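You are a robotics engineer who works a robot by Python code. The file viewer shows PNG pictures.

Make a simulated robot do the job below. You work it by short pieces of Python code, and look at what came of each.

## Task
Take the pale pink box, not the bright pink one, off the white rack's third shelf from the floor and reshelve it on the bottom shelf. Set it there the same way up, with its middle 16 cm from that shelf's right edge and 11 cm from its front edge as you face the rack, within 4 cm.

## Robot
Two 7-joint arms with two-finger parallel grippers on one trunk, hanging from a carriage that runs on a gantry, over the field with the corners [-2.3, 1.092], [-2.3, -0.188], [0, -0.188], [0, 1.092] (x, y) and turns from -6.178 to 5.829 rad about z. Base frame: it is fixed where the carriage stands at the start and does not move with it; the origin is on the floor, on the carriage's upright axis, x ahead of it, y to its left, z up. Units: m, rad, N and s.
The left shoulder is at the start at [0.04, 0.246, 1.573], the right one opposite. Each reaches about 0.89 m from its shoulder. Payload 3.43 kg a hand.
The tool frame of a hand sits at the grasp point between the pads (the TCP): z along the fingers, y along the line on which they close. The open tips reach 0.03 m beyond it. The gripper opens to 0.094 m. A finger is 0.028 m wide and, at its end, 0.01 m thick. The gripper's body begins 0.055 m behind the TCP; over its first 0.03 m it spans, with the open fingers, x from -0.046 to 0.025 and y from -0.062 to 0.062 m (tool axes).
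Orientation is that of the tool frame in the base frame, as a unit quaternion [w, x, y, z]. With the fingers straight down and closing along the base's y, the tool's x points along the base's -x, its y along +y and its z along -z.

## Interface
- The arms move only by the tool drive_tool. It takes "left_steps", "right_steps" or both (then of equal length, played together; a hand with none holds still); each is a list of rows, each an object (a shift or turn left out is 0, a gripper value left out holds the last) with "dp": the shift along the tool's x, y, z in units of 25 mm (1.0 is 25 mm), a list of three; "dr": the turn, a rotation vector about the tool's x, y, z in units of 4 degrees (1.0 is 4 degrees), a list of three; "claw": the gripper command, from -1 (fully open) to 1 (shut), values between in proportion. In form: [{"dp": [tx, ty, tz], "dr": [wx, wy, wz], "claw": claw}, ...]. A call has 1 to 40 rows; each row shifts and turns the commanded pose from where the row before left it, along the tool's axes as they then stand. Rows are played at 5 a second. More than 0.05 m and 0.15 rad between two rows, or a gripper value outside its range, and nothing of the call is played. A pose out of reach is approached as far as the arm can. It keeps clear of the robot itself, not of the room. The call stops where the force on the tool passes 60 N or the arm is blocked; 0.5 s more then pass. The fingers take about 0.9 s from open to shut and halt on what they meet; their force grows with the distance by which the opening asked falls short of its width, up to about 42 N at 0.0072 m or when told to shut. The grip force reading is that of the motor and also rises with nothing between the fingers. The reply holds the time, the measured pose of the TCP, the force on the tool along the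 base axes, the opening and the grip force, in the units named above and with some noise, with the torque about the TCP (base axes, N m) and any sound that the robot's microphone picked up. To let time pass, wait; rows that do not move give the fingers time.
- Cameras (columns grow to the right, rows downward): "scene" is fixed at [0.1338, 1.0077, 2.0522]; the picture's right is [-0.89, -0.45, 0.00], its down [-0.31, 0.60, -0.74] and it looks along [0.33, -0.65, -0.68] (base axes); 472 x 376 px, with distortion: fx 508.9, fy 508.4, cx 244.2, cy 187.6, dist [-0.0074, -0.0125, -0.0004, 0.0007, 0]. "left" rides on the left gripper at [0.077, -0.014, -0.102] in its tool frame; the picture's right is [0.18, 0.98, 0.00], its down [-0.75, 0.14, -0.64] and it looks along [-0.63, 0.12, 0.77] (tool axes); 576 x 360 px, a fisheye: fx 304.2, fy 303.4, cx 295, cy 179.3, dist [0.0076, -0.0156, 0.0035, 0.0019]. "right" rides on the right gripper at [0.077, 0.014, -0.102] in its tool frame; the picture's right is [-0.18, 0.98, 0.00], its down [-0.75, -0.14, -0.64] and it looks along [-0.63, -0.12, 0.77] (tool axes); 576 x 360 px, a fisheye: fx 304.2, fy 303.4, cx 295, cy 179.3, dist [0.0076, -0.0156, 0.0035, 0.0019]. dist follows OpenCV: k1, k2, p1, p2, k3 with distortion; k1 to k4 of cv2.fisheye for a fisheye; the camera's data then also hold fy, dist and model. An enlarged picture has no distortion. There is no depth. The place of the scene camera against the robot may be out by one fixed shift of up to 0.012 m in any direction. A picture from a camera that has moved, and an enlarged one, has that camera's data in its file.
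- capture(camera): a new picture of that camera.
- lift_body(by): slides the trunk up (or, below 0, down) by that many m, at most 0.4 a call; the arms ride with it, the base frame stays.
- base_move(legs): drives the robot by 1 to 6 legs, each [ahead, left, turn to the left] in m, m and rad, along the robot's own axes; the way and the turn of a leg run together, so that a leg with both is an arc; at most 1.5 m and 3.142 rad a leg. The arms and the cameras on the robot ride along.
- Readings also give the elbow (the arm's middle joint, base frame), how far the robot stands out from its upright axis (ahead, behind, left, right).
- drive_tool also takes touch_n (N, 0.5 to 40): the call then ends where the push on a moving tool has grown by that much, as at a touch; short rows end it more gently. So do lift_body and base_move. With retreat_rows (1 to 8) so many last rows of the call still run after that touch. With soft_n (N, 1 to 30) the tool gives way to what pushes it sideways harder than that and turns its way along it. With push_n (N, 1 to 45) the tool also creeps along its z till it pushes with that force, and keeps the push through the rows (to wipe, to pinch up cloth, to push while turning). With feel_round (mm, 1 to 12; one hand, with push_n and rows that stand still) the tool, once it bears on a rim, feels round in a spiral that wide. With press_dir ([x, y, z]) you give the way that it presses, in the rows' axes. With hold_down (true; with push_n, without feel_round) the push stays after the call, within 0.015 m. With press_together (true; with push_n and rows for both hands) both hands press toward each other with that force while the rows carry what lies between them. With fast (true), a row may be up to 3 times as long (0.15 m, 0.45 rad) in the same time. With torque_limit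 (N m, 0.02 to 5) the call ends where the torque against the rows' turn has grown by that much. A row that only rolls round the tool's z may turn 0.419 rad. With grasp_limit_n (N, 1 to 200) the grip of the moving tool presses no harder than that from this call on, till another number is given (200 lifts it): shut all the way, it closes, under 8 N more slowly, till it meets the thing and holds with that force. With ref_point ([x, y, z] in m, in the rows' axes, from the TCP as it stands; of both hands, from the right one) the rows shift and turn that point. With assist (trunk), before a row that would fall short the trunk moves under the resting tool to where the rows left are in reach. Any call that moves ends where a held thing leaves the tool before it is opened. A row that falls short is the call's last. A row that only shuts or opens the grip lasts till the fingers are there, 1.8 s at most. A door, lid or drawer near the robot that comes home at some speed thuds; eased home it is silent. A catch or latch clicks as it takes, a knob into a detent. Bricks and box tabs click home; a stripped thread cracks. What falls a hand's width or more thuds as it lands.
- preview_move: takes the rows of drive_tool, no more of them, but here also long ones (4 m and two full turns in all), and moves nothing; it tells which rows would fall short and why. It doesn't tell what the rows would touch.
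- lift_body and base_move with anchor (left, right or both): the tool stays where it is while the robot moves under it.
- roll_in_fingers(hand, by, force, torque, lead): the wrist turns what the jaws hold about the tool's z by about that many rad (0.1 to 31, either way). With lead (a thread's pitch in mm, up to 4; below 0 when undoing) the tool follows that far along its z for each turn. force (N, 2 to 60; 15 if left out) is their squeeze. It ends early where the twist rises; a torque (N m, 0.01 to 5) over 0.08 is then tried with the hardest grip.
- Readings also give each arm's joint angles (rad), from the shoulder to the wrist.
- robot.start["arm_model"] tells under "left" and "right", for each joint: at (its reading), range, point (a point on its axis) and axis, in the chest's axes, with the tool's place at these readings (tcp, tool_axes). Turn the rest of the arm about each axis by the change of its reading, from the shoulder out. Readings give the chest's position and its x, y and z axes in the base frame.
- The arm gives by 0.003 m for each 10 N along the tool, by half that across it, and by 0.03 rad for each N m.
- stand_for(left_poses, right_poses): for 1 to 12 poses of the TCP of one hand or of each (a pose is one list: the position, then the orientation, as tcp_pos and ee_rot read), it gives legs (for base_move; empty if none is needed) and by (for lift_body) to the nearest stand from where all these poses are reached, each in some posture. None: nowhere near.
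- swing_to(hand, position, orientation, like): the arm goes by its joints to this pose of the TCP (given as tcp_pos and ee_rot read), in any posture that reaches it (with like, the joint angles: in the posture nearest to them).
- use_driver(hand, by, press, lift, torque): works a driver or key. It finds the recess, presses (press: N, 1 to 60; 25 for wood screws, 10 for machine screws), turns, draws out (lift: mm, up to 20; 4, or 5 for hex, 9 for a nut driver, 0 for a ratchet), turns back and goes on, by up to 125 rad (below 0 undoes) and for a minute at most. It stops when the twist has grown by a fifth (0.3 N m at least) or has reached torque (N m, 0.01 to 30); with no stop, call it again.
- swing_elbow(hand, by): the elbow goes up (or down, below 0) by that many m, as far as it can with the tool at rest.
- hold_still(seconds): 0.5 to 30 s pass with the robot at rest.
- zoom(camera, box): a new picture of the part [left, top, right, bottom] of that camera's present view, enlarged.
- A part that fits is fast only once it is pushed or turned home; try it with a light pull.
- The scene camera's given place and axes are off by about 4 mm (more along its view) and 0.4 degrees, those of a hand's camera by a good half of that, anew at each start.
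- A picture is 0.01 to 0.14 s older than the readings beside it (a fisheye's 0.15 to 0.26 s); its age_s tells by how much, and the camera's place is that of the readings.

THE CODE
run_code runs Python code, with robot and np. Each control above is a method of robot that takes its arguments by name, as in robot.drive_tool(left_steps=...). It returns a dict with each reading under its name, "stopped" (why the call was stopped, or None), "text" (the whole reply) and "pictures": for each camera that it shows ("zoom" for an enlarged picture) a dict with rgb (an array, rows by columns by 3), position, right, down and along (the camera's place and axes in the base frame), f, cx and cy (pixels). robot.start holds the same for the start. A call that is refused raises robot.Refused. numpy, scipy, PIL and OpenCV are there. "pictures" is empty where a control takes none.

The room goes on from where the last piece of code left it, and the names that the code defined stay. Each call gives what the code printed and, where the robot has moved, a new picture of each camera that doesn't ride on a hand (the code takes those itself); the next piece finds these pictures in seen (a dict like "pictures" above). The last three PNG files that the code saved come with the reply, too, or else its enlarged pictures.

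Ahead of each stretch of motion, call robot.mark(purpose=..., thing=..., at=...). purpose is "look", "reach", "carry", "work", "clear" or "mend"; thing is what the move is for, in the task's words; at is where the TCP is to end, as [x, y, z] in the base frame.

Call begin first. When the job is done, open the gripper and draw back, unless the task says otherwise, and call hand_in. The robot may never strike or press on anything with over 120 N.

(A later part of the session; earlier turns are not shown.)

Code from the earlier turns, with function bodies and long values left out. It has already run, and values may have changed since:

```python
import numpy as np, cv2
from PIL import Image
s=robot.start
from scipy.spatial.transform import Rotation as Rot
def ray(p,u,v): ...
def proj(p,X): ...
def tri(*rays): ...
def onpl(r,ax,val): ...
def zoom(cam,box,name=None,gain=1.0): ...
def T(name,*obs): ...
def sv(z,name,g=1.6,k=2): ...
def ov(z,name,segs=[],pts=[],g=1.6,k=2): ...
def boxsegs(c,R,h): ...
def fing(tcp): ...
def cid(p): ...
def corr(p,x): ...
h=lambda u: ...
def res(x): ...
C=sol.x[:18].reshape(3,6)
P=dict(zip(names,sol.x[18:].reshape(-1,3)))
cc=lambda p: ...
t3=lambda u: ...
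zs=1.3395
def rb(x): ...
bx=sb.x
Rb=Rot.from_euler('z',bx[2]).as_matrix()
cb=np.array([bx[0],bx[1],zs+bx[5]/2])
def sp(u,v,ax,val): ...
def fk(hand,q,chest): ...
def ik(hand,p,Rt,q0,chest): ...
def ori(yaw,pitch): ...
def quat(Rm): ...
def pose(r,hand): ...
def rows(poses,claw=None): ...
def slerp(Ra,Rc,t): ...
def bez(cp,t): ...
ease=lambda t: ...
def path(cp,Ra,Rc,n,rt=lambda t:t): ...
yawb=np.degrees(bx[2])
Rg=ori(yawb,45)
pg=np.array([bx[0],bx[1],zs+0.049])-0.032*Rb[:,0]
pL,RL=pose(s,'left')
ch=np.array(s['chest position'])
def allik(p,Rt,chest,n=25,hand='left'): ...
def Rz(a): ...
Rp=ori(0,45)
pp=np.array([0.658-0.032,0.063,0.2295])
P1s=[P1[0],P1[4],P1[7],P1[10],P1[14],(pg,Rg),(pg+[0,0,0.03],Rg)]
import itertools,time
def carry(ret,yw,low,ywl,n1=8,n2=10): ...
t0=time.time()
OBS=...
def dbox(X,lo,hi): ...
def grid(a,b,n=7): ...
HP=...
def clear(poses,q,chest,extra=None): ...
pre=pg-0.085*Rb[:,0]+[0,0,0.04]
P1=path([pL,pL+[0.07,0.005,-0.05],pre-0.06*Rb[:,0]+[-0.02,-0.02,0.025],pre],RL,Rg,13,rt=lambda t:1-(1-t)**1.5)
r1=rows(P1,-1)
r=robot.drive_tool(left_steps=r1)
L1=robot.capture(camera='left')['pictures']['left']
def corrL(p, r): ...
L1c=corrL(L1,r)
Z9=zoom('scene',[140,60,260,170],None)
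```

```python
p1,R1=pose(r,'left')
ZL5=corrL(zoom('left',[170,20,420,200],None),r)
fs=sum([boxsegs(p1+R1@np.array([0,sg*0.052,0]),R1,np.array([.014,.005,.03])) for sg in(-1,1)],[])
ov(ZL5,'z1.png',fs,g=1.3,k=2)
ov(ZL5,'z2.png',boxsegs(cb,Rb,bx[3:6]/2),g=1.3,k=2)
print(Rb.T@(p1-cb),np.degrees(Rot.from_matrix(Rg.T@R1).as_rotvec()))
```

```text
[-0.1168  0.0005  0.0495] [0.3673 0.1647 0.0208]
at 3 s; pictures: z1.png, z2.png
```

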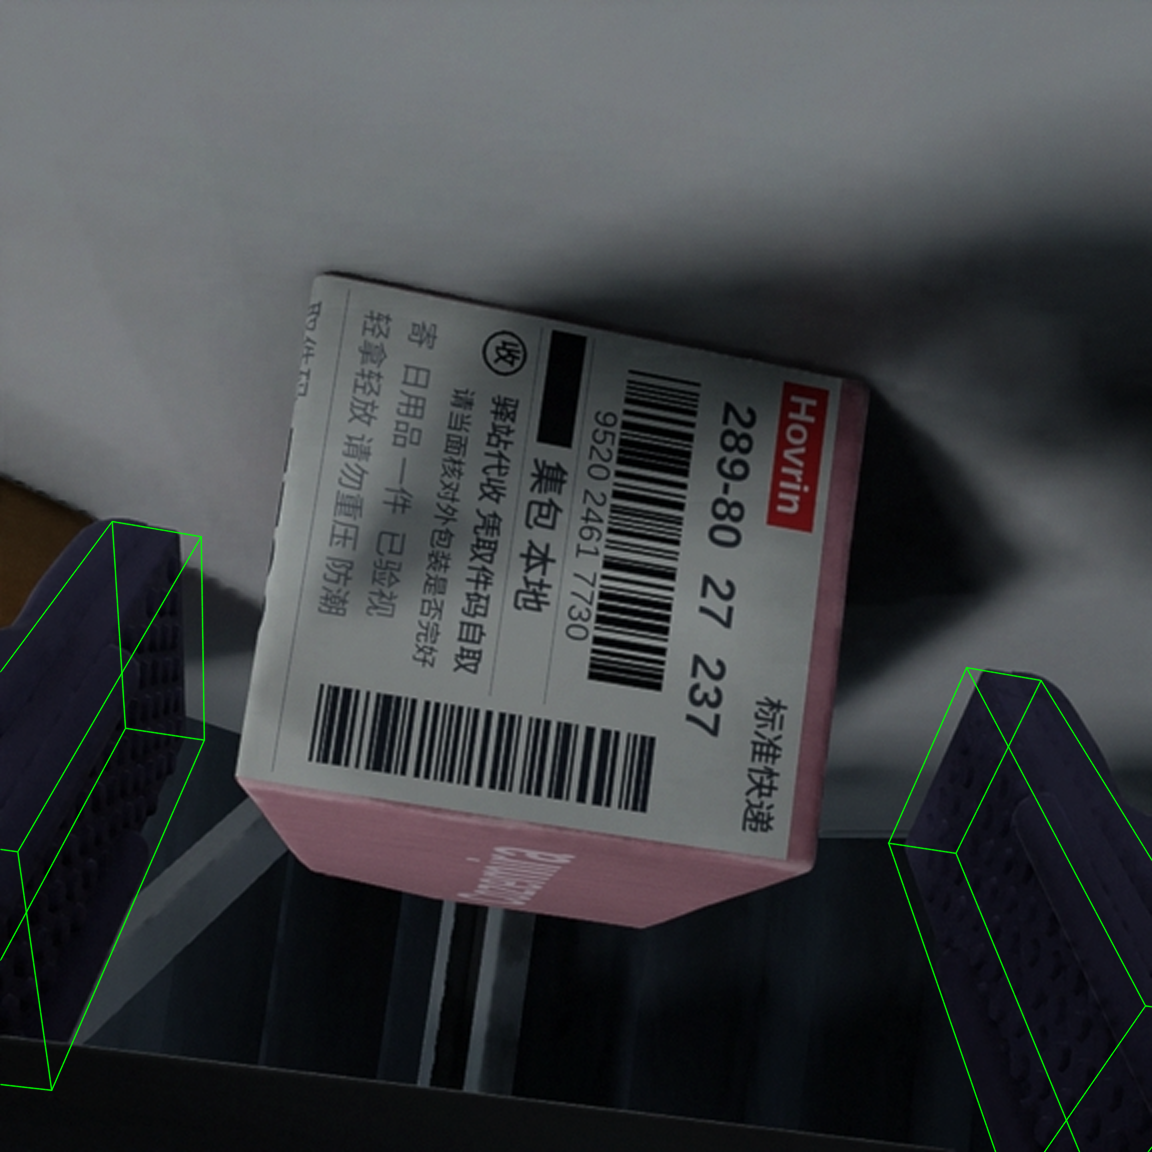

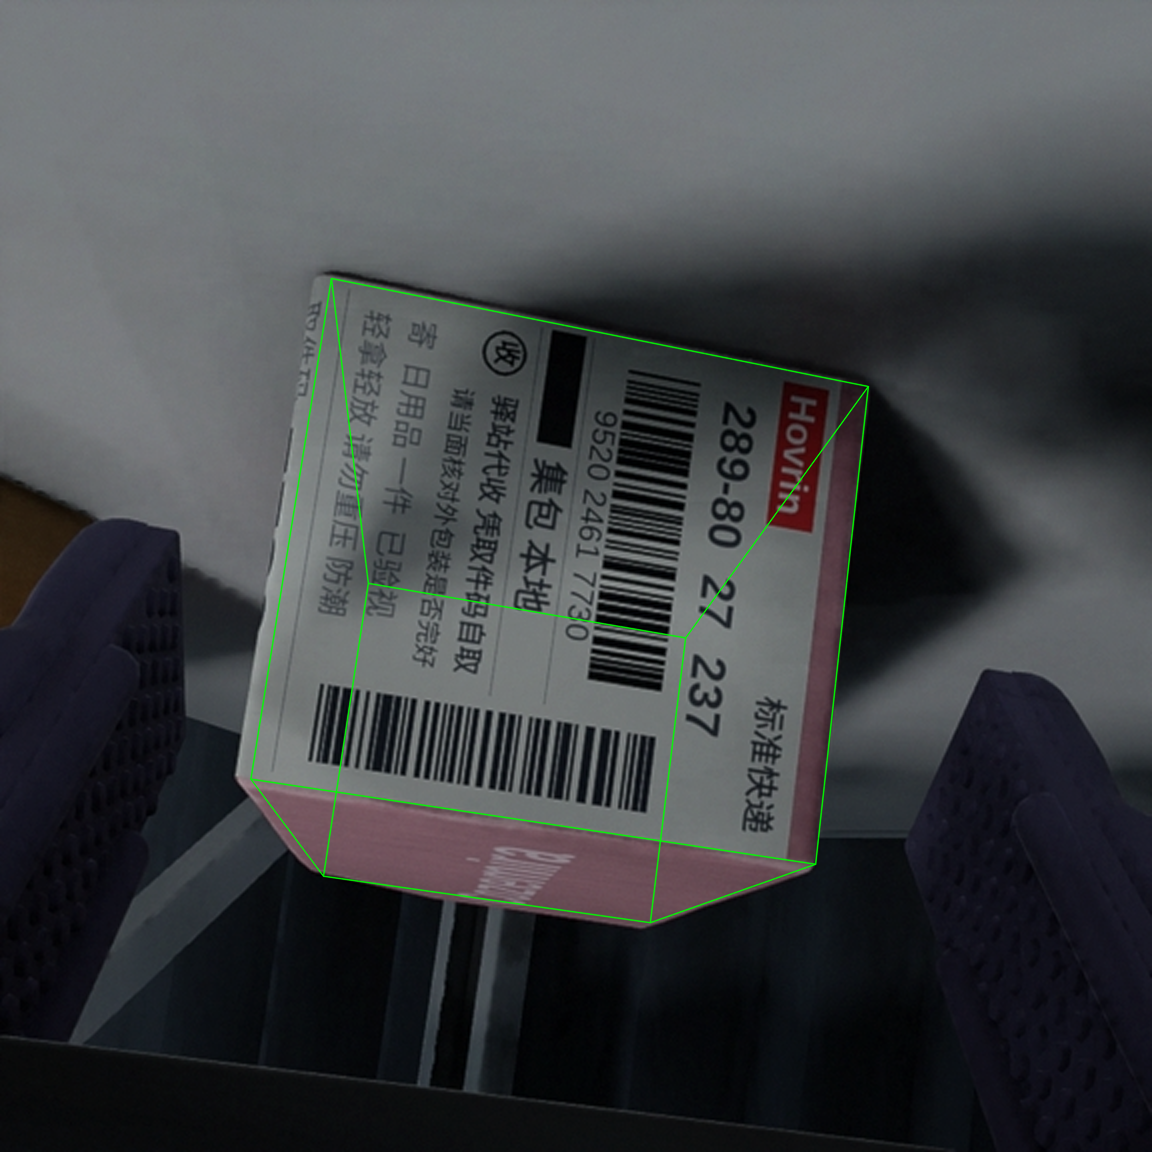

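```python
yawb=-45.6;Rg=ori(yawb,45)
cb=cb-0.0016*Rb[:,1];Rb=Rz(np.radians(yawb));bx[4]=0.0885
pg=np.array([cb[0],cb[1],zs+0.049])-0.032*Rb[:,0]
m1=pg-0.065*Rb[:,0]+[0,0,0.031]-0.0005*Rb[:,1]
P2=path([p1,m1,(m1+pg)/2,pg],R1,Rg,9)
print([round(float((Rb.T@(p-cb))[1]),4) for p,_ in P2])
robot.mark(purpose='reach',thing='pale pink box',at=pg.tolist())
r=robot.drive_tool(left_steps=rows(P2,-1));print(r['text'])
L2=corrL(robot.capture(camera='left')['pictures']['left'],r)
ov(L2,'z1.png',boxsegs(cb,Rb,bx[3:6]/2),g=1.3,k=2)
Z9=zoom('scene',[140,60,260,170],None);sv(Z9,'z2.png',g=2)
```

```text
[0.0012, 0.0009, 0.0005, 0.0002, -0.0001, -0.0002, -0.0002, -0.0001, -0.0, -0.0]
t: 5.4
left_tcp_pos: [0.6851, 0.2045, 1.3884]
left_ee_rot: [0.354, 0.355, 0.853, -0.145]
left_ft_force: [1.1, 0.4, -0.3]
left_torque: [0.02, -0.03, -0.03]
left_finger_gap: 0.0938
left_grasp_force: 0.1
left_joint angles: [-1.082, 2.48, 0.721, 1.496, -0.234, 0.293, 1.866]
left_elbow: [0.2969, 0.4338, 1.6833]
right_tcp_pos: [0.4962, -0.1059, 0.9987]
right_ee_rot: [0.0, 0.0, 1.0, 0.001]
right_ft_force: [-0.9, 0.5, -0.7]
right_torque: [0.0, 0.01, 0.04]
right_finger_gap: 0.0939
right_grasp_force: 0.2
right_joint angles: [0.271, -0.058, -0.274, 1.199, -0.202, -1.475, 0.482]
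right_elbow: [0.1592, -0.2173, 1.2531]
left joints allow a turn about the tool's z of: [4.887, -1.222]
trunk travel left (down, up): [-0.726, 0.055]
robot x, y, heading: [0.0012, 0.0025, 0.003]
stands out: [0.747, 0.094, 0.522, 0.307]
chest position: [-0.0005, -0.0002, 1.5722]
chest axes: [[1.0, 0.0, 0.0], [0.0, 1.0, 0.0], [0.0, 0.0, 1.0]]
at 5 s; pictures: scene, z1.png, z2.png
```

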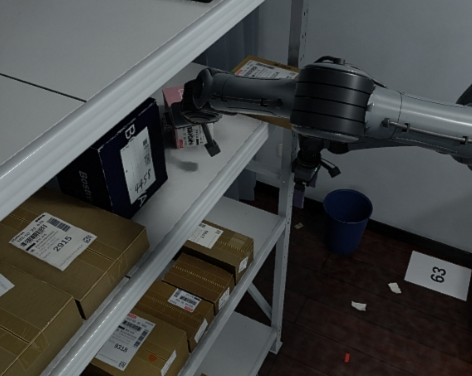

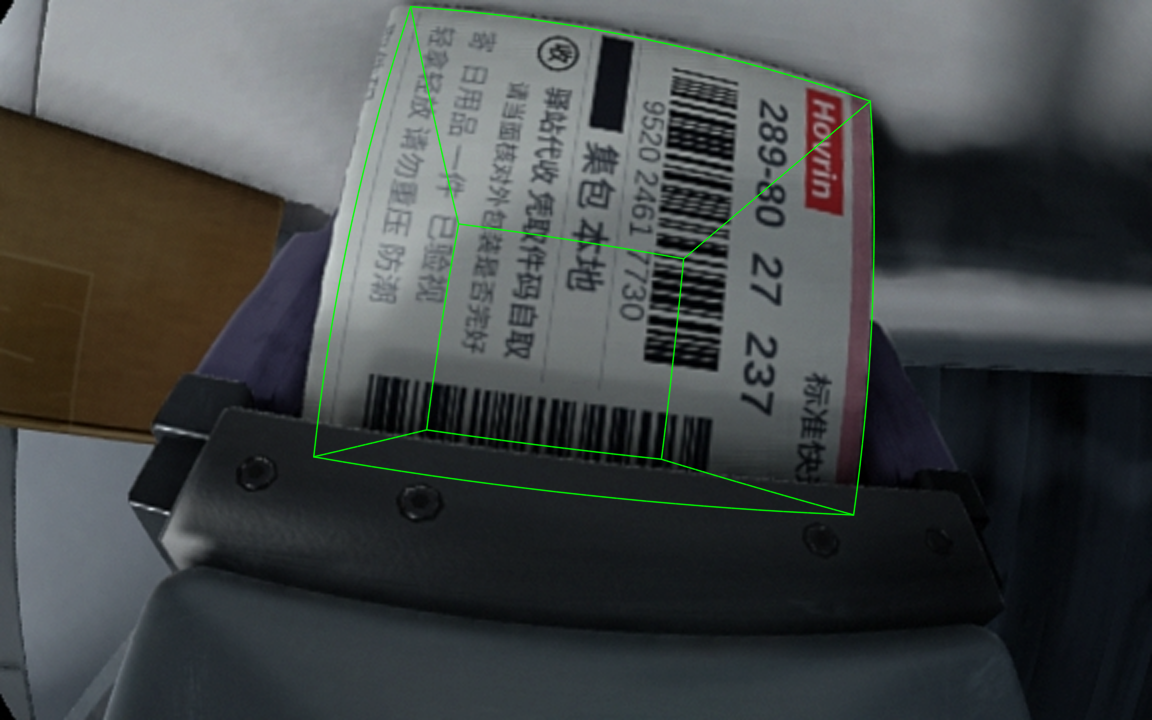

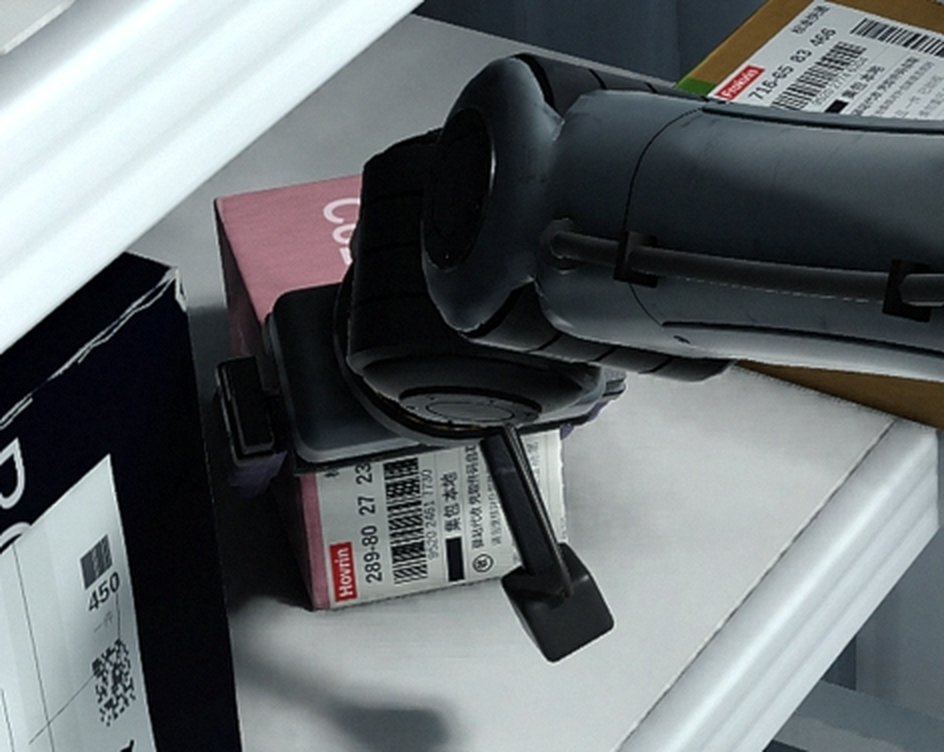

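```python
robot.mark(purpose='reach',thing='pale pink box',at=pg.tolist())
r=robot.drive_tool(left_steps=[{'claw':1}],grasp_limit_n=25);print(r['stopped'],r['left_finger_gap'],r['left_grasp_force'],r['left_ft_force'],r['left_tcp_pos'])
pG,RG=pose(r,'left')
LG=robot.capture(camera='left')['pictures']['left']
if 0.08<r['left_finger_gap']<0.0925 and r['left_grasp_force']>15:
    up=pG+[-0.012,0.008,0.03]
    robot.mark(purpose='carry',thing='pale pink box',at=up.tolist())
    r=robot.drive_tool(left_steps=rows(path([pG,pG+[0,0,0.022],up],RG,RG,4)));print(r['text'])
    L3=robot.capture(camera='left')['pictures']['left']
    Image.fromarray(np.vstack([LG['rgb'],L3['rgb']])).resize((864,1080)).save('z1.png')
```

```text
None 0.0912 24.1 [-0.1, -0.3, 0.2] [0.6853, 0.2045, 1.3884]
t: 7.3
left_tcp_pos: [0.672, 0.2134, 1.4169]
left_ee_rot: [0.353, 0.355, 0.854, -0.144]
left_ft_force: [-0.5, 0.1, -2.0]
left_torque: [0.07, 0.06, -0.02]
left_finger_gap: 0.0911
left_grasp_force: 23.8
left_joint angles: [-0.998, 2.438, 0.714, 1.553, -0.279, 0.316, 1.869]
left_elbow: [0.2806, 0.4511, 1.7015]
right_tcp_pos: [0.4959, -0.1057, 0.9986]
right_ee_rot: [0.0, 0.0, 1.0, 0.001]
right_ft_force: [-0.4, 0.1, 0.2]
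right_torque: [-0.02, 0.01, -0.01]
right_finger_gap: 0.0939
right_grasp_force: 0.1
right_joint angles: [0.271, -0.058, -0.272, 1.201, -0.204, -1.475, 0.48]
right_elbow: [0.1592, -0.2173, 1.2531]
left joints allow a turn about the tool's z of: [4.887, -1.222]
trunk travel left (down, up): [-0.726, 0.055]
robot x, y, heading: [0.0012, 0.0025, 0.003]
stands out: [0.734, 0.094, 0.534, 0.307]
chest position: [-0.0007, -0.0001, 1.5722]
chest axes: [[1.0, 0.0, -0.0002], [0.0, 1.0, 0.0001], [0.0002, -0.0001, 1.0]]
at 7 s; pictures: scene, z1.png
```

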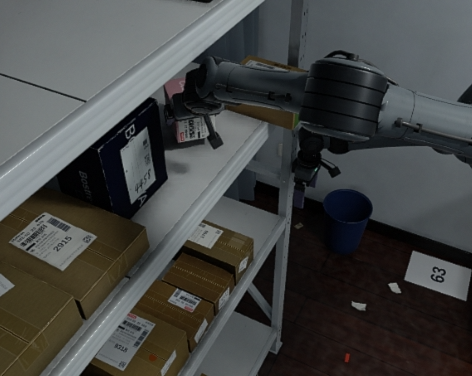

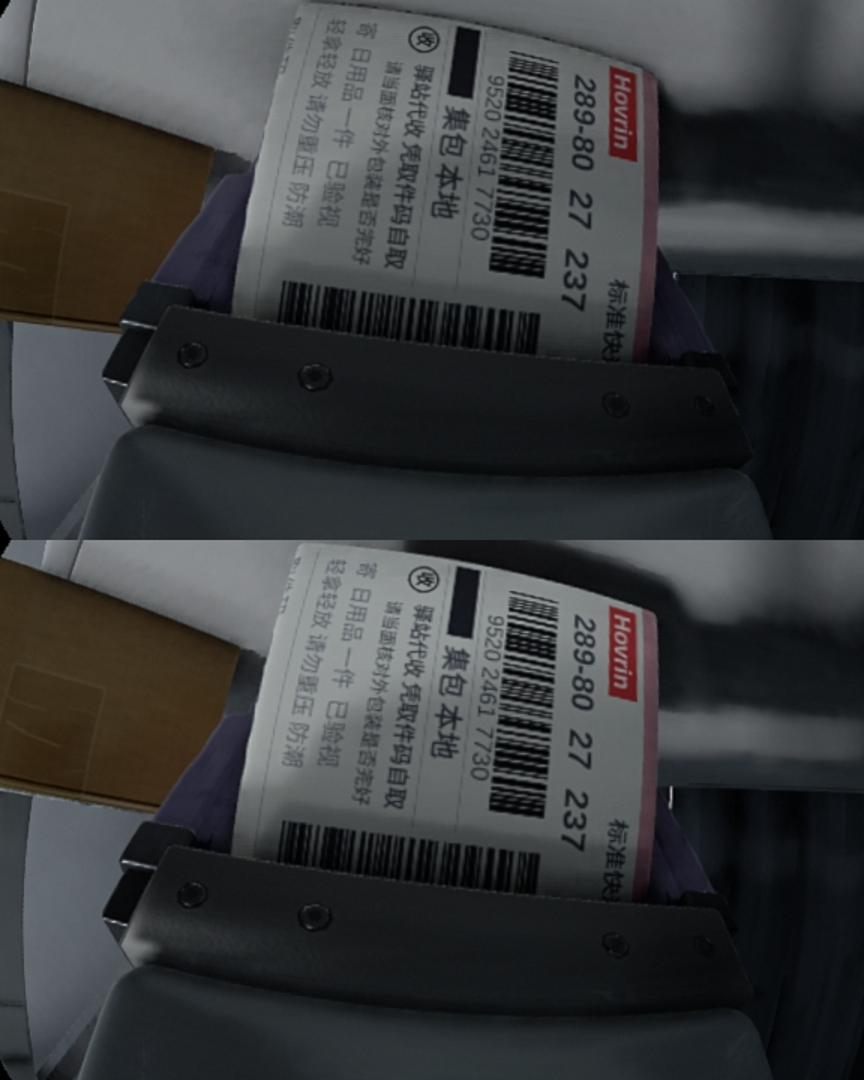

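```python
from scipy.interpolate import splprep,splev,BSpline
pU,RU=pose(r,'left');qU=np.array(r['left_joint angles']);pR,RR=pose(r,'right')
BOXP=(grid(-bx[3:6]/2,bx[3:6]/2,5)@Rb.T+cb-pG)@RG
def spl(cp,n,k=2,e=0.5):
    cp=np.array(cp,float);m=len(cp);kn=np.r_[[0]*k,np.linspace(0,1,m-k+1),[1]*k];D=BSpline(kn,cp,k)(np.linspace(0,1,1000))
    L_=np.r_[0,np.cumsum(np.linalg.norm(np.diff(D[:,:3],axis=0),axis=1))]
    v=np.minimum(1,np.minimum(np.arange(n)+0.7,n-np.arange(n)-0.3)/3.);t=np.r_[0,np.cumsum(v)]/v.sum()
    return np.stack([np.interp(t*L_[-1],L_,D[:,i]) for i in range(D.shape[1])],1)
def toposes(D): return [(d[:3],Rz(np.radians(d[3]-yawb))@RG) for d in D]
for y_,yw,ym in((0.36,-42,0.32),(0.38,-40,0.33),(0.40,-35,0.34),(0.34,-45,0.30)):
    D=spl([list(pU)+[yawb],[0.53,(0.213+y_)/2,1.43,yawb],[0.375,y_,1.43,yw],[0.375,ym,1.25,yw*0.6],[0.39,0.19,1.04,0]],32)
    P3=[(pU,RU)]+toposes(D)[1:];r3=rows(P3)
    PR=path([pR,np.array([0.42,-0.17,pR[2]])],RR,RR,10);r3R=[{}]*22+rows(PR)
    print(y_,clear(P3[:14],qU,ch,BOXP))
    print(max((BOXP@Rm.T+p)[:,0].max() for p,Rm in P3 if p[2]<1.40),max(np.linalg.norm(a['dp'])*.025 for a in r3))
    print(robot.preview_move(left_steps=r3,right_steps=r3R)['text'])
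    ex=rows(P3+toposes([[0.5,0.12,1.02,0],[0.6,0.07,0.99,0],[0.626,0.063,0.97,0],[0.626,0.063,0.945,0]]))
    print(robot.preview_move(left_steps=ex,right_steps=r3R+[{}]*4)['text'])
```

```text
0.36 {'shelf4': 0.033, 'shelf3': 0.028, 'navy': 0.024, 'green': 0.048, '2915': 0.167, 'shelf2': 0.418, 'post': 0.24, 'shelf1': 1.187, 'low': 1.098, 'pink': 0.0}
0.489271306460696 0.024612779420931676
every row is in reach
Traceback (most recent call last):
  File "code18", line 18, in <module>
    ex=rows(P3+toposes([[0.5,0.12,1.02,0],[0.6,0.07,0.99,0],[0.626,0.063,0.97,0],[0.626,0.063,0.945,0]]))
  File "code8", line 24, in rows
    d={'dp':(Ra.T@(p1-p0)/0.025).tolist(),'dr':(np.degrees(Rot.from_matrix(Ra.T@Rc).as_rotvec())/4).tolist()}
                   ~~^~~
TypeError: unsupported operand type(s) for -: 'list' and 'list'
at 7 s; pictures: scene
```

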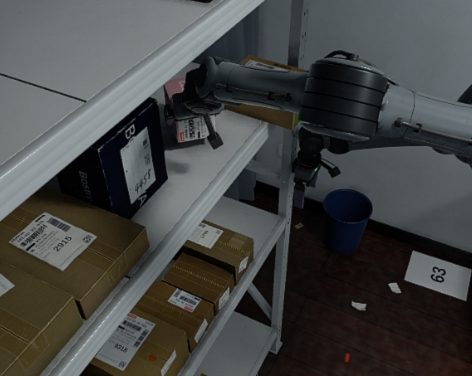

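```python
def toposes(D): return [(np.array(d[:3],float),Rz(np.radians(d[3]-yawb))@RG) for d in D]
def mk(y_,yw,ym):
    D=spl([list(pU)+[yawb],[0.53,(0.213+y_)/2,1.425,yawb],[0.375,y_,1.425,yw],[0.375,ym,1.25,yw*0.6],[0.39,0.19,1.04,0]],32)
    return [(pU,RU)]+toposes(D)[1:]
for a in((0.34,-45,0.30),(0.36,-42,0.32),(0.38,-40,0.33),(0.40,-35,0.34),(0.3,-45,0.27),(0.26,-45,0.24)):
    P3=mk(*a)
    print(a,clear(P3[:14],qU,ch,BOXP))
    ex=rows(P3+toposes([[0.5,0.12,1.02,0],[0.6,0.07,0.99,0],[0.626,0.063,0.97,0],[0.626,0.063,0.945,0]]))
    print(robot.preview_move(left_steps=ex,right_steps=r3R+[{}]*4)['text'])
```

```text
(0.34, -45, 0.3) {'shelf4': 0.033, 'shelf3': 0.028, 'navy': 0.024, 'green': 0.047, '2915': 0.174, 'shelf2': 0.418, 'post': 0.239, 'shelf1': 1.187, 'low': 1.098, 'pink': 0.0}
every row is in reach
(0.36, -42, 0.32) {'shelf4': 0.033, 'shelf3': 0.028, 'navy': 0.024, 'green': 0.048, '2915': 0.166, 'shelf2': 0.418, 'post': 0.24, 'shelf1': 1.187, 'low': 1.098, 'pink': 0.0}
every row is in reach
(0.38, -40, 0.33) {'shelf4': 0.033, 'shelf3': 0.028, 'navy': 0.024, 'green': 0.05, '2915': 0.156, 'shelf2': 0.418, 'post': 0.24, 'shelf1': 1.187, 'low': 1.098, 'pink': 0.0}
every row is in reach
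(0.4, -35, 0.34) {'shelf4': 0.033, 'shelf3': 0.028, 'navy': 0.024, 'green': 0.051, '2915': 0.148, 'shelf2': 0.418, 'post': 0.24, 'shelf1': 1.187, 'low': 1.098, 'pink': 0.0}
every row is in reach
(0.3, -45, 0.27) {'shelf4': 0.033, 'shelf3': 0.028, 'navy': 0.024, 'green': 0.045, '2915': 0.189, 'shelf2': 0.418, 'post': 0.234, 'shelf1': 1.187, 'low': 1.098, 'pink': 0.0}
every row is in reach
(0.26, -45, 0.24) {'shelf4': 0.033, 'shelf3': 0.028, 'navy': 0.024, 'green': 0.041, '2915': 0.196, 'shelf2': 0.418, 'post': 0.225, 'shelf1': 1.187, 'low': 1.098, 'pink': 0.0}
left hand would fall short: row 15, 16, 17, 18 (row 15: joint 4, 5 at its end (1 is at the shoulder); short by 0.009 m and 0.017 rad; another posture of the arm reaches the last pose; with assist the robot looks for a place from which the rows are in reach)
at 7 s; pictures: scene
```

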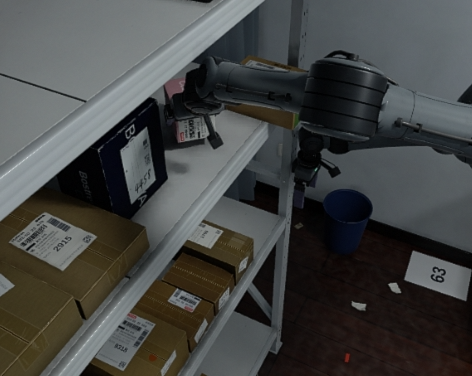

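```python
P3=mk(0.34,-45,0.30)
robot.mark(purpose='carry',thing='pale pink box',at=P3[-1][0].tolist())
r=robot.drive_tool(left_steps=rows(P3),right_steps=r3R);print(r['text'])
L4=robot.capture(camera='left')['pictures']['left'];R4=robot.capture(camera='right')['pictures']['right']
Image.fromarray(np.vstack([L4['rgb'],R4['rgb']])).resize((864,1080)).save('z1.png')
```

```text
t: 14.1
left_tcp_pos: [0.3928, 0.1893, 1.0377]
left_ee_rot: [0.385, -0.003, 0.923, -0.003]
left_ft_force: [0.2, -0.4, -1.3]
left_torque: [-0.03, 0.07, -0.01]
left_finger_gap: 0.0911
left_grasp_force: 24.4
left_joint angles: [-0.436, 0.175, -0.34, 1.894, 0.328, -0.648, 0.084]
left_elbow: [-0.0735, 0.2957, 1.2547]
right_tcp_pos: [0.421, -0.1705, 0.9994]
right_ee_rot: [0.0, 0.0, 1.0, 0.001]
right_ft_force: [-0.1, 0.3, 0.2]
right_torque: [-0.02, 0.0, 0.0]
right_finger_gap: 0.0939
right_grasp_force: 0.0
right_joint angles: [0.0, 0.009, -0.148, 1.539, -0.269, -1.538, 0.417]
right_elbow: [0.0685, -0.2438, 1.231]
left joints allow a turn about the tool's z of: [4.887, -1.047]
right joints allow a turn about the tool's z of: [3.316, -5.76]
trunk travel left (down, up): [-0.726, 0.055]
robot x, y, heading: [0.0012, 0.0025, 0.003]
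stands out: [0.472, 0.148, 0.361, 0.305]
chest position: [-0.0005, -0.0002, 1.5717]
chest axes: [[1.0, 0.0, 0.0], [0.0, 1.0, 0.0001], [0.0, -0.0001, 1.0]]
at 14 s; pictures: scene, z1.png
```

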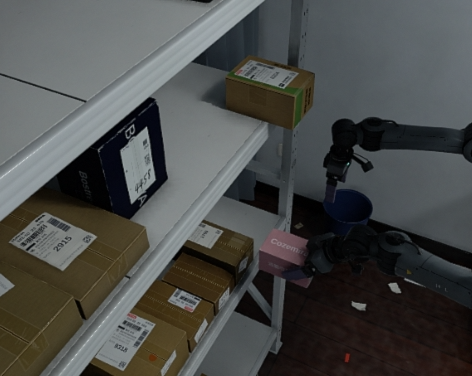

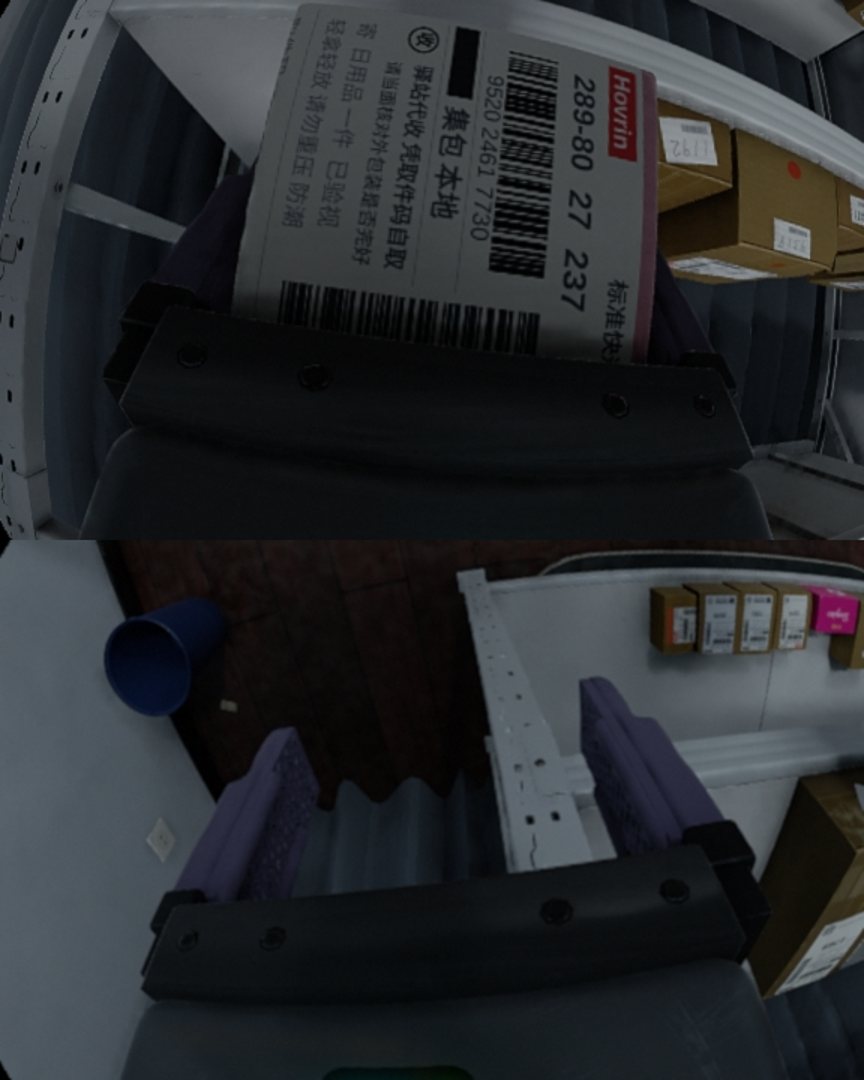

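```python
robot.mark(purpose='carry',thing='pale pink box',at=[0.393,0.189,0.318])
r=robot.lift_body(by=-0.4);print(r['stopped'],r['left_tcp_pos'],r['left_finger_gap'])
if r['stopped'] is None:
    r=robot.lift_body(by=-0.32)
print(r['text'])
L5=corrL(robot.capture(camera='left')['pictures']['left'],r);R5=corr(robot.capture(camera='right')['pictures']['right'],C[2])
edges=[([0.5667,-0.0965,0.1805],[0.5667,0.5,0.1805]),([0.5667,-0.0965,0.1805],[0.95,-0.0965,0.1805]),([0.548,-0.0965,0.1805],[0.548,0.5,0.1805])]
ov(L5,'z1.png',edges,[P['r1'],P['s1']],g=2);ov(R5,'z2.png',edges,[P['r1'],P['s1'],[0.658,0.063,0.1805]],g=2)
```

```text
None [0.3926, 0.1887, 0.6394] 0.0911
t: 24.0
left_tcp_pos: [0.392, 0.1889, 0.3205]
left_ee_rot: [0.385, -0.003, 0.923, -0.003]
left_ft_force: [0.5, -0.4, -2.2]
left_torque: [0.02, 0.08, -0.02]
left_finger_gap: 0.0911
left_grasp_force: 24.3
left_joint angles: [-0.44, 0.175, -0.339, 1.894, 0.326, -0.646, 0.084]
left_elbow: [-0.0779, 0.2963, 0.5382]
right_tcp_pos: [0.4212, -0.1712, 0.282]
right_ee_rot: [0.0, 0.0, 1.0, 0.001]
right_ft_force: [-0.5, 0.6, -0.1]
right_torque: [0.02, -0.01, -0.01]
right_finger_gap: 0.0939
right_grasp_force: 0.1
right_joint angles: [0.002, 0.009, -0.15, 1.538, -0.269, -1.536, 0.419]
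right_elbow: [0.071, -0.2448, 0.5174]
trunk travel left (down, up): [-0.006, 0.775]
robot x, y, heading: [0.0012, 0.0025, 0.003]
stands out: [0.472, 0.149, 0.36, 0.305]
chest position: [-0.0002, -0.0003, 0.8542]
chest axes: [[1.0, 0.0, 0.0001], [0.0, 1.0, 0.0], [-0.0001, 0.0, 1.0]]
at 24 s; pictures: scene, z1.png, z2.png
```

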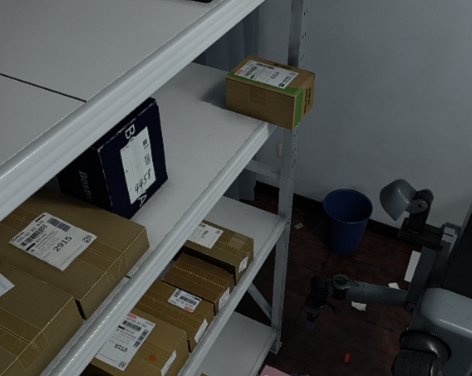

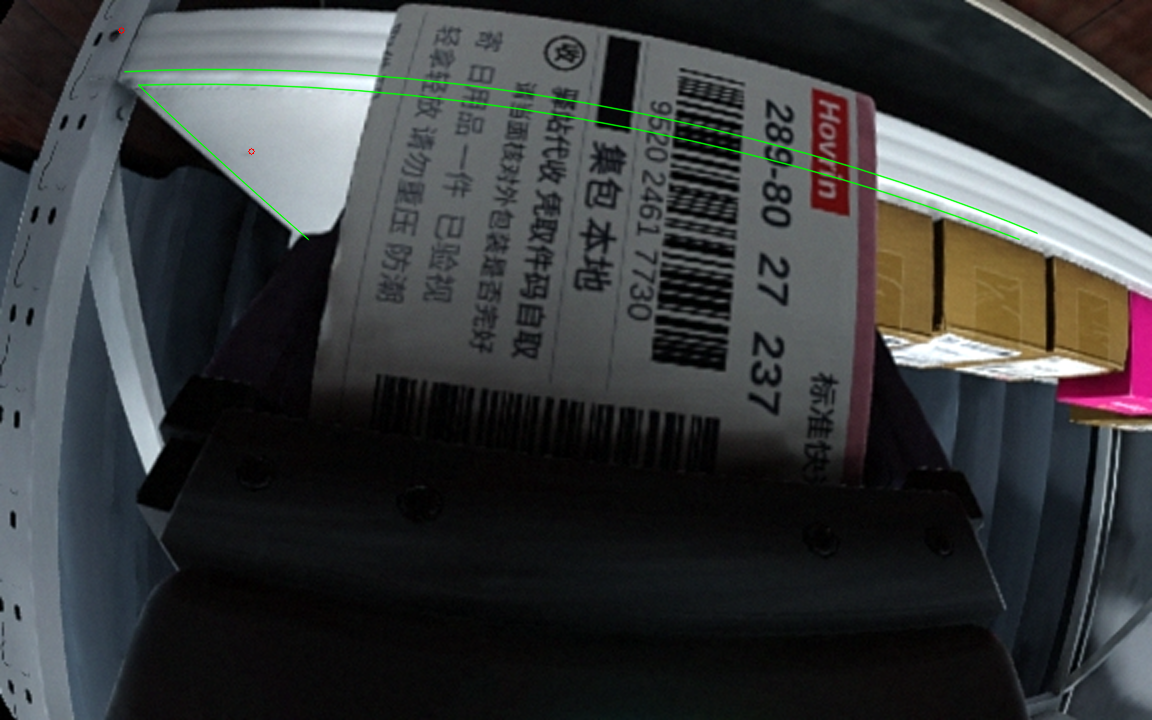

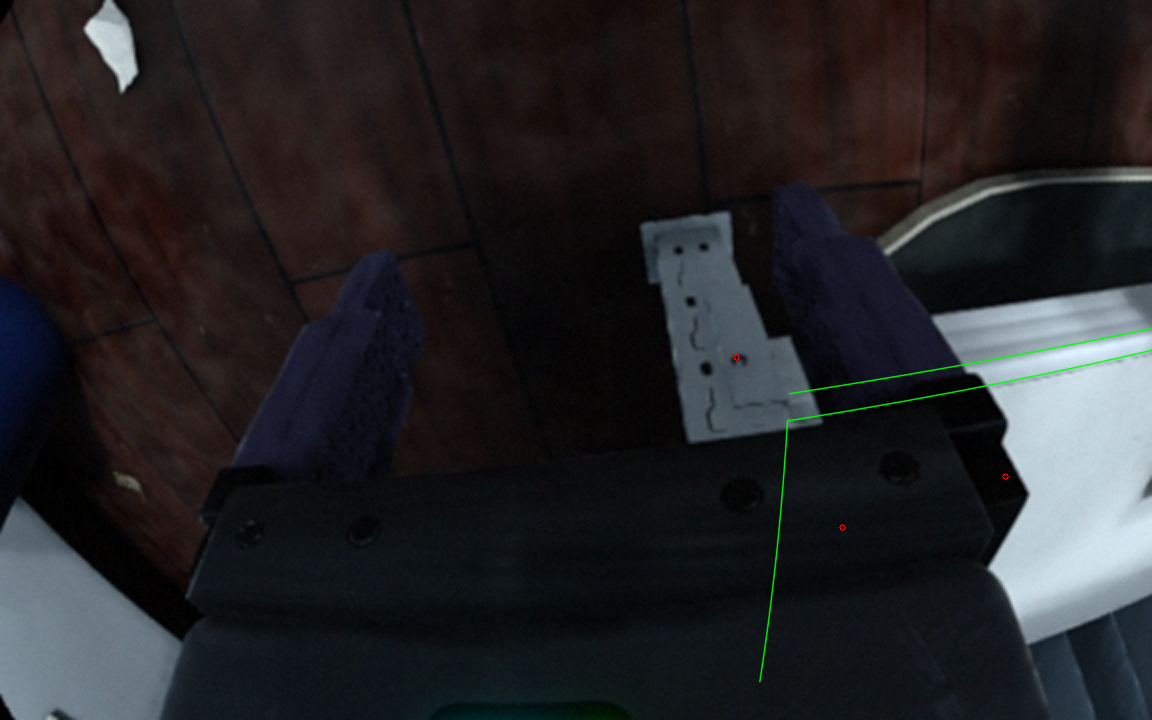

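```python
p5,R5_=pose(r,'left');RP=Rz(np.radians(-yawb))@RG
off=RP@(RG.T@(cb-pG));tgt=np.array([0.661,0.059,0.1812+bx[5]/2]);pp=tgt-off;print(off,pp)
ab=pp+[0,0,0.012]
P4=path([p5,[0.50,0.10,0.315],pp+[-0.008,0,0.06],ab],R5_,RP,15)
dn=rows([(ab-[0,0,0.002*i],RP) for i in range(10)])
print(clear(P4,np.array(r['left_joint angles']),np.array(r['chest position']),BOXP))
pv=robot.preview_move(left_steps=rows(P4)+dn)['text'];print(pv)
if pv.startswith('every row'):
    robot.mark(purpose='carry',thing='pale pink box',at=pp.tolist())
    r=robot.drive_tool(left_steps=rows(P4));print(r['text'])
    L6=corrL(robot.capture(camera='left')['pictures']['left'],r);ov(L6,'z1.png',edges,[P['s1']],g=2)
    R6=corr(robot.capture(camera='right')['pictures']['right'],C[2]);ov(R6,'z2.png',edges+boxsegs(tgt,np.eye(3),bx[3:6]/2),g=2)
    p6,R6_=pose(r,'left');print(p6-pp,np.degrees(Rot.from_matrix(R6_@RP.T).as_rotvec()))
```

```text
[ 0.0319 -0.0007 -0.0095] [0.6291 0.0597 0.2301]
{'shelf4': 1.085, 'shelf3': 0.743, 'navy': 0.853, 'green': 0.765, '2915': 0.873, 'shelf2': 0.334, 'post': 0.092, 'shelf1': 0.013, 'low': 0.058, 'pink': 0.927}
every row is in reach
t: 27.3
left_tcp_pos: [0.6293, 0.0611, 0.2406]
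left_ee_rot: [0.381, 0.0, 0.925, 0.006]
left_ft_force: [-0.9, 0.2, -0.8]
left_torque: [-0.02, 0.05, -0.02]
left_finger_gap: 0.0911
left_grasp_force: 24.3
left_joint angles: [0.466, -0.225, -0.351, 0.562, 0.339, -0.314, 0.168]
left_elbow: [0.2132, 0.159, 0.5717]
right_tcp_pos: [0.4208, -0.1712, 0.2815]
right_ee_rot: [0.0, 0.0, 1.0, 0.001]
right_ft_force: [-0.4, -0.7, 0.4]
right_torque: [0.0, 0.03, 0.01]
right_finger_gap: 0.0939
right_grasp_force: 0.0
right_joint angles: [0.002, 0.009, -0.15, 1.536, -0.269, -1.534, 0.421]
right_elbow: [0.0704, -0.2447, 0.513]
left joints allow a turn about the tool's z of: [5.585, 0.0]
trunk travel left (down, up): [-0.006, 0.775]
robot x, y, heading: [0.0012, 0.0025, 0.003]
stands out: [0.66, 0.094, 0.315, 0.305]
chest position: [-0.0005, -0.0002, 0.8541]
chest axes: [[1.0, 0.0, -0.0001], [0.0, 1.0, 0.0], [0.0001, 0.0, 1.0]]
[0.0002 0.0014 0.0105] [ 0.4066  0.2116 -0.2388]
at 27 s; pictures: scene, z1.png, z2.png
```

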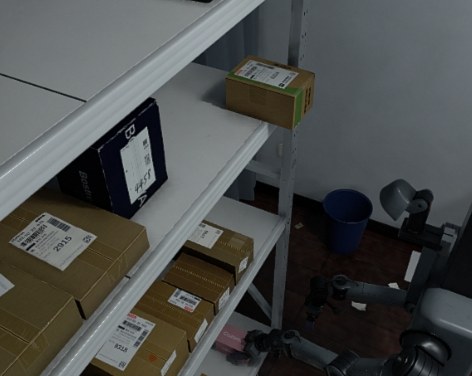

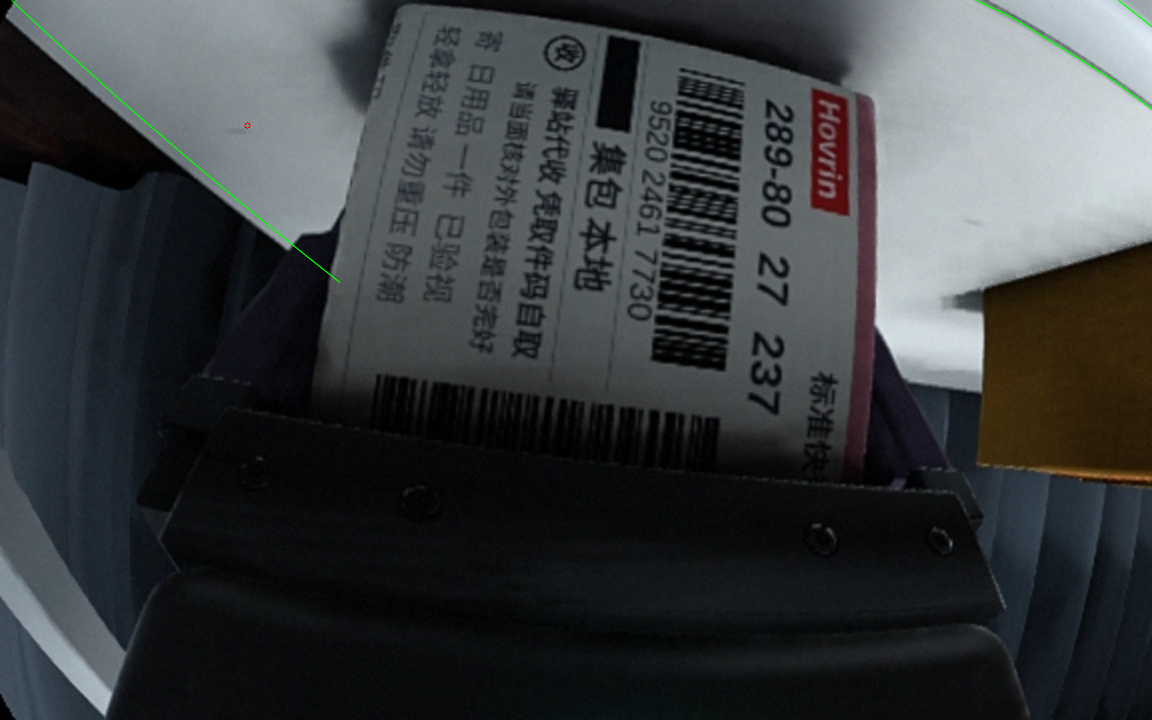

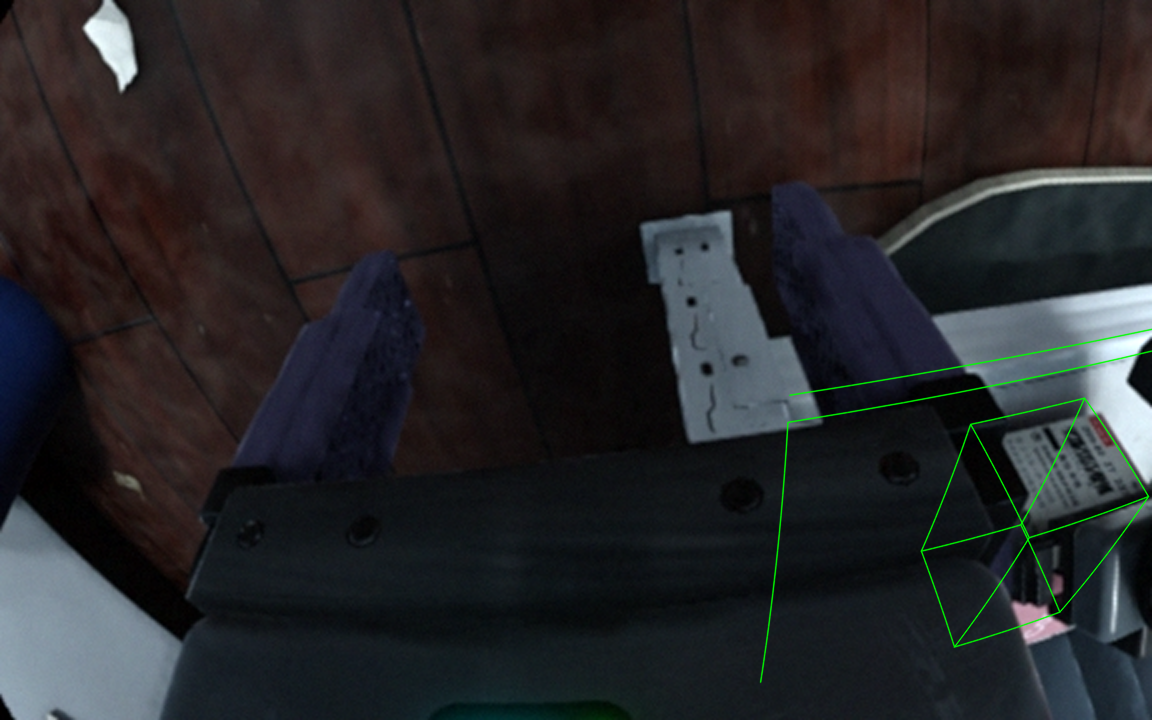

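```python
robot.mark(purpose='carry',thing='pale pink box',at=pp.tolist())
dz=np.r_[0,np.cumsum([0.003,0.003]+[0.0012]*9)]
r=robot.drive_tool(left_steps=rows([(p6-[0,0,d],R6_) for d in dz]),touch_n=3.5);print(r['text'])
L7=corrL(robot.capture(camera='left')['pictures']['left'],r);ov(L7,'z1.png',edges,[P['s1']],g=2)
```

```text
t: 29.2
left_tcp_pos: [0.6289, 0.0602, 0.232]
left_ee_rot: [0.381, 0.001, 0.924, 0.005]
left_ft_force: [0.0, -1.0, -3.2]
left_torque: [-0.01, 0.08, -0.01]
left_finger_gap: 0.0911
left_grasp_force: 24.6
left_joint angles: [0.518, -0.241, -0.344, 0.438, 0.33, -0.25, 0.195]
left_elbow: [0.226, 0.1567, 0.5844]
right_tcp_pos: [0.4206, -0.1715, 0.2802]
right_ee_rot: [0.0, 0.0, 1.0, 0.001]
right_ft_force: [0.3, -0.4, 0.3]
right_torque: [-0.02, 0.05, 0.0]
right_finger_gap: 0.0939
right_grasp_force: 0.1
right_joint angles: [0.002, 0.009, -0.15, 1.536, -0.269, -1.534, 0.419]
right_elbow: [0.0704, -0.2447, 0.513]
left joints allow a turn about the tool's z of: [5.585, -0.175]
trunk travel left (down, up): [-0.006, 0.775]
robot x, y, heading: [0.0012, 0.0025, 0.003]
stands out: [0.661, 0.094, 0.315, 0.305]
chest position: [-0.0006, -0.0003, 0.8541]
chest axes: [[1.0, 0.0, -0.0002], [0.0, 1.0, -0.0001], [0.0002, 0.0001, 1.0]]
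stopped in row 7 (left hand): the force on the tool changed by as much as was asked; the commanded pose now lies on the row's line, as far along as the tool got
at 29 s; pictures: scene, z1.png
```

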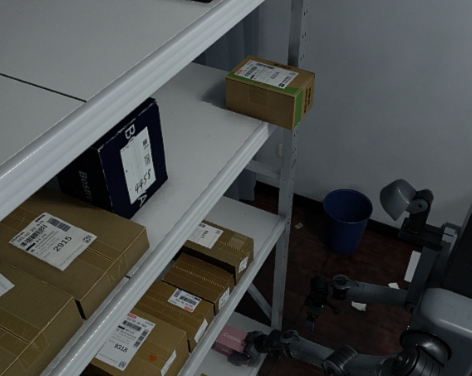

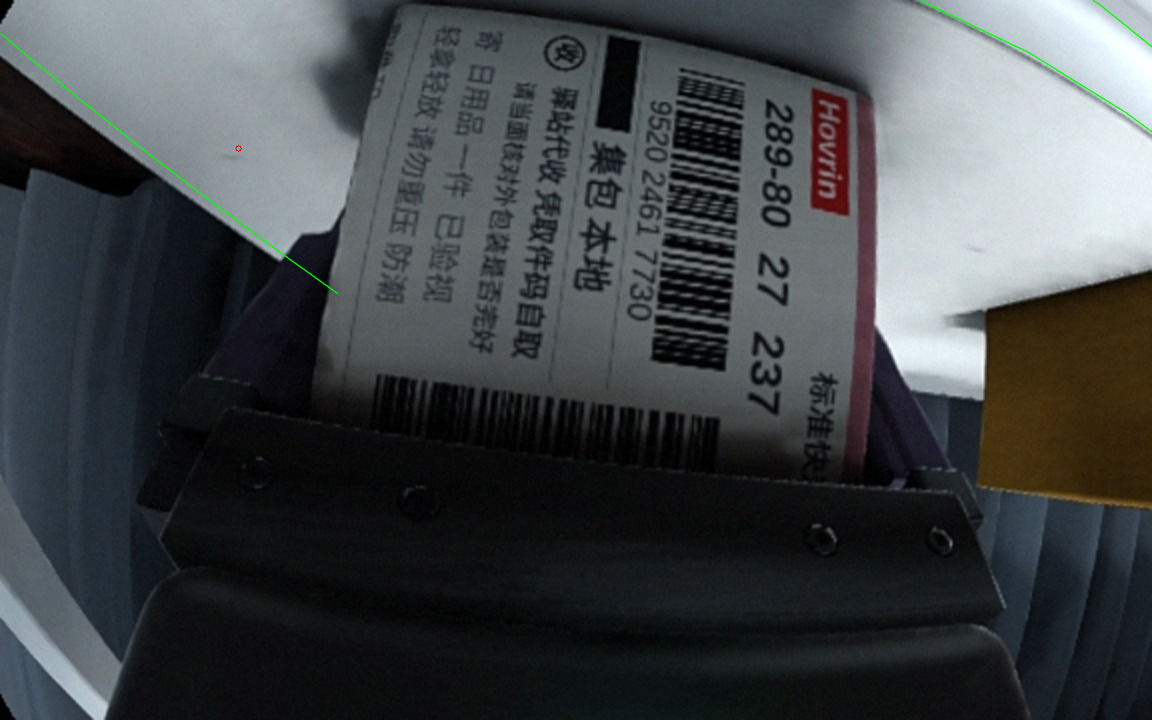

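```python
p7,R7=pose(r,'left')
robot.mark(purpose='carry',thing='pale pink box',at=(p7-[0,0,0.0015]).tolist())
r=robot.drive_tool(left_steps=rows([(p7,R7),(p7-[0,0,0.0015],R7)])+[{},{},{}]);print(r['text'])
```

```text
t: 30.1
left_tcp_pos: [0.6306, 0.0602, 0.2296]
left_ee_rot: [0.382, -0.004, 0.924, 0.004]
left_ft_force: [-1.1, 0.6, 1.8]
left_mean force: [-1.45, 0.45, 2.01]
left_torque: [-0.19, -0.11, 0.04]
left_finger_gap: 0.0911
left_grasp_force: 24.9
left_joint angles: [0.529, -0.244, -0.337, 0.417, 0.33, -0.237, 0.204]
left_elbow: [0.2318, 0.1554, 0.5885]
right_tcp_pos: [0.421, -0.1711, 0.2801]
right_ee_rot: [0.0, 0.0, 1.0, 0.001]
right_ft_force: [-0.6, 0.1, 0.2]
right_mean force: [-0.05, 0.07, -0.48]
right_torque: [0.01, 0.0, 0.03]
right_finger_gap: 0.0939
right_grasp_force: 0.1
right_joint angles: [0.002, 0.009, -0.15, 1.536, -0.269, -1.534, 0.421]
right_elbow: [0.0704, -0.2447, 0.513]
left joints allow a turn about the tool's z of: [5.585, -0.175]
trunk travel left (down, up): [-0.006, 0.775]
robot x, y, heading: [0.0012, 0.0025, 0.003]
stands out: [0.662, 0.094, 0.316, 0.305]
chest position: [-0.0004, -0.0001, 0.8542]
chest axes: [[1.0, 0.0, 0.0], [0.0, 1.0, 0.0001], [0.0, -0.0001, 1.0]]
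at 30 s; pictures: scene
```

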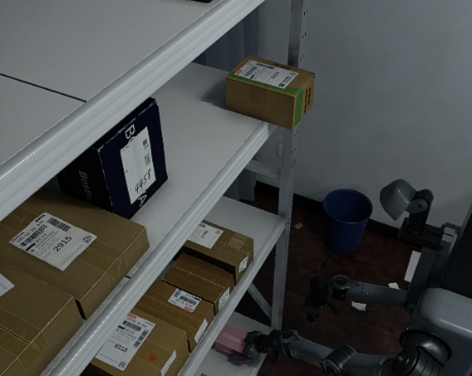

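```python
p8,R8=pose(r,'left');end=p8-0.13*R8[:,2]+[-0.07,0,0]
robot.mark(purpose='clear',thing='pale pink box',at=end.tolist())
r=robot.drive_tool(left_steps=[{'claw':-1},{}]);print(r['left_finger_gap'],r['left_grasp_force'],r['left_ft_force'],r['left_torque'],r['left_tcp_pos'])
if r['left_finger_gap']>0.0933 and r['left_grasp_force']<3:
    p8,R8=pose(r,'left')
    P5=path([p8,p8-0.11*R8[:,2],end],R8,R8,12)
    r=robot.drive_tool(left_steps=rows(P5));print(r['text'])
L9=corrL(robot.capture(camera='left')['pictures']['left'],r);ov(L9,'z1.png',edges+boxsegs(tgt,np.eye(3),bx[3:6]/2),g=1.6)
Z10=cc(zoom('scene',[195,290,295,376],None));ov(Z10,'z2.png',edges+boxsegs(tgt,np.eye(3),bx[3:6]/2),g=2)
```

```text
0.0941 0.1 [0.1, -0.1, -0.5] [-0.04, -0.02, -0.03] [0.6304, 0.0602, 0.2294]
t: 33.9
left_tcp_pos: [0.4675, 0.0574, 0.3224]
left_ee_rot: [0.38, -0.003, 0.925, 0.007]
left_ft_force: [0.7, 0.7, -0.5]
left_torque: [-0.02, 0.01, -0.01]
left_finger_gap: 0.0941
left_grasp_force: 0.0
left_joint angles: [-0.108, -0.04, -0.613, 1.571, 0.665, -0.681, -0.066]
left_elbow: [0.0301, 0.2164, 0.5119]
right_tcp_pos: [0.4207, -0.1713, 0.2802]
right_ee_rot: [0.0, 0.0, 1.0, 0.001]
right_ft_force: [-0.1, 0.2, -0.1]
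right_torque: [-0.02, -0.01, -0.01]
right_finger_gap: 0.0939
right_grasp_force: 0.0
right_joint angles: [0.002, 0.009, -0.15, 1.536, -0.269, -1.534, 0.419]
right_elbow: [0.0704, -0.2447, 0.513]
left joints allow a turn about the tool's z of: [6.283, -0.349]
trunk travel left (down, up): [-0.006, 0.775]
robot x, y, heading: [0.0012, 0.0025, 0.003]
stands out: [0.499, 0.094, 0.312, 0.305]
chest position: [-0.0006, -0.0002, 0.8541]
chest axes: [[1.0, 0.0, -0.0002], [0.0, 1.0, 0.0], [0.0002, 0.0, 1.0]]
at 34 s; pictures: scene, z1.png, z2.png
```

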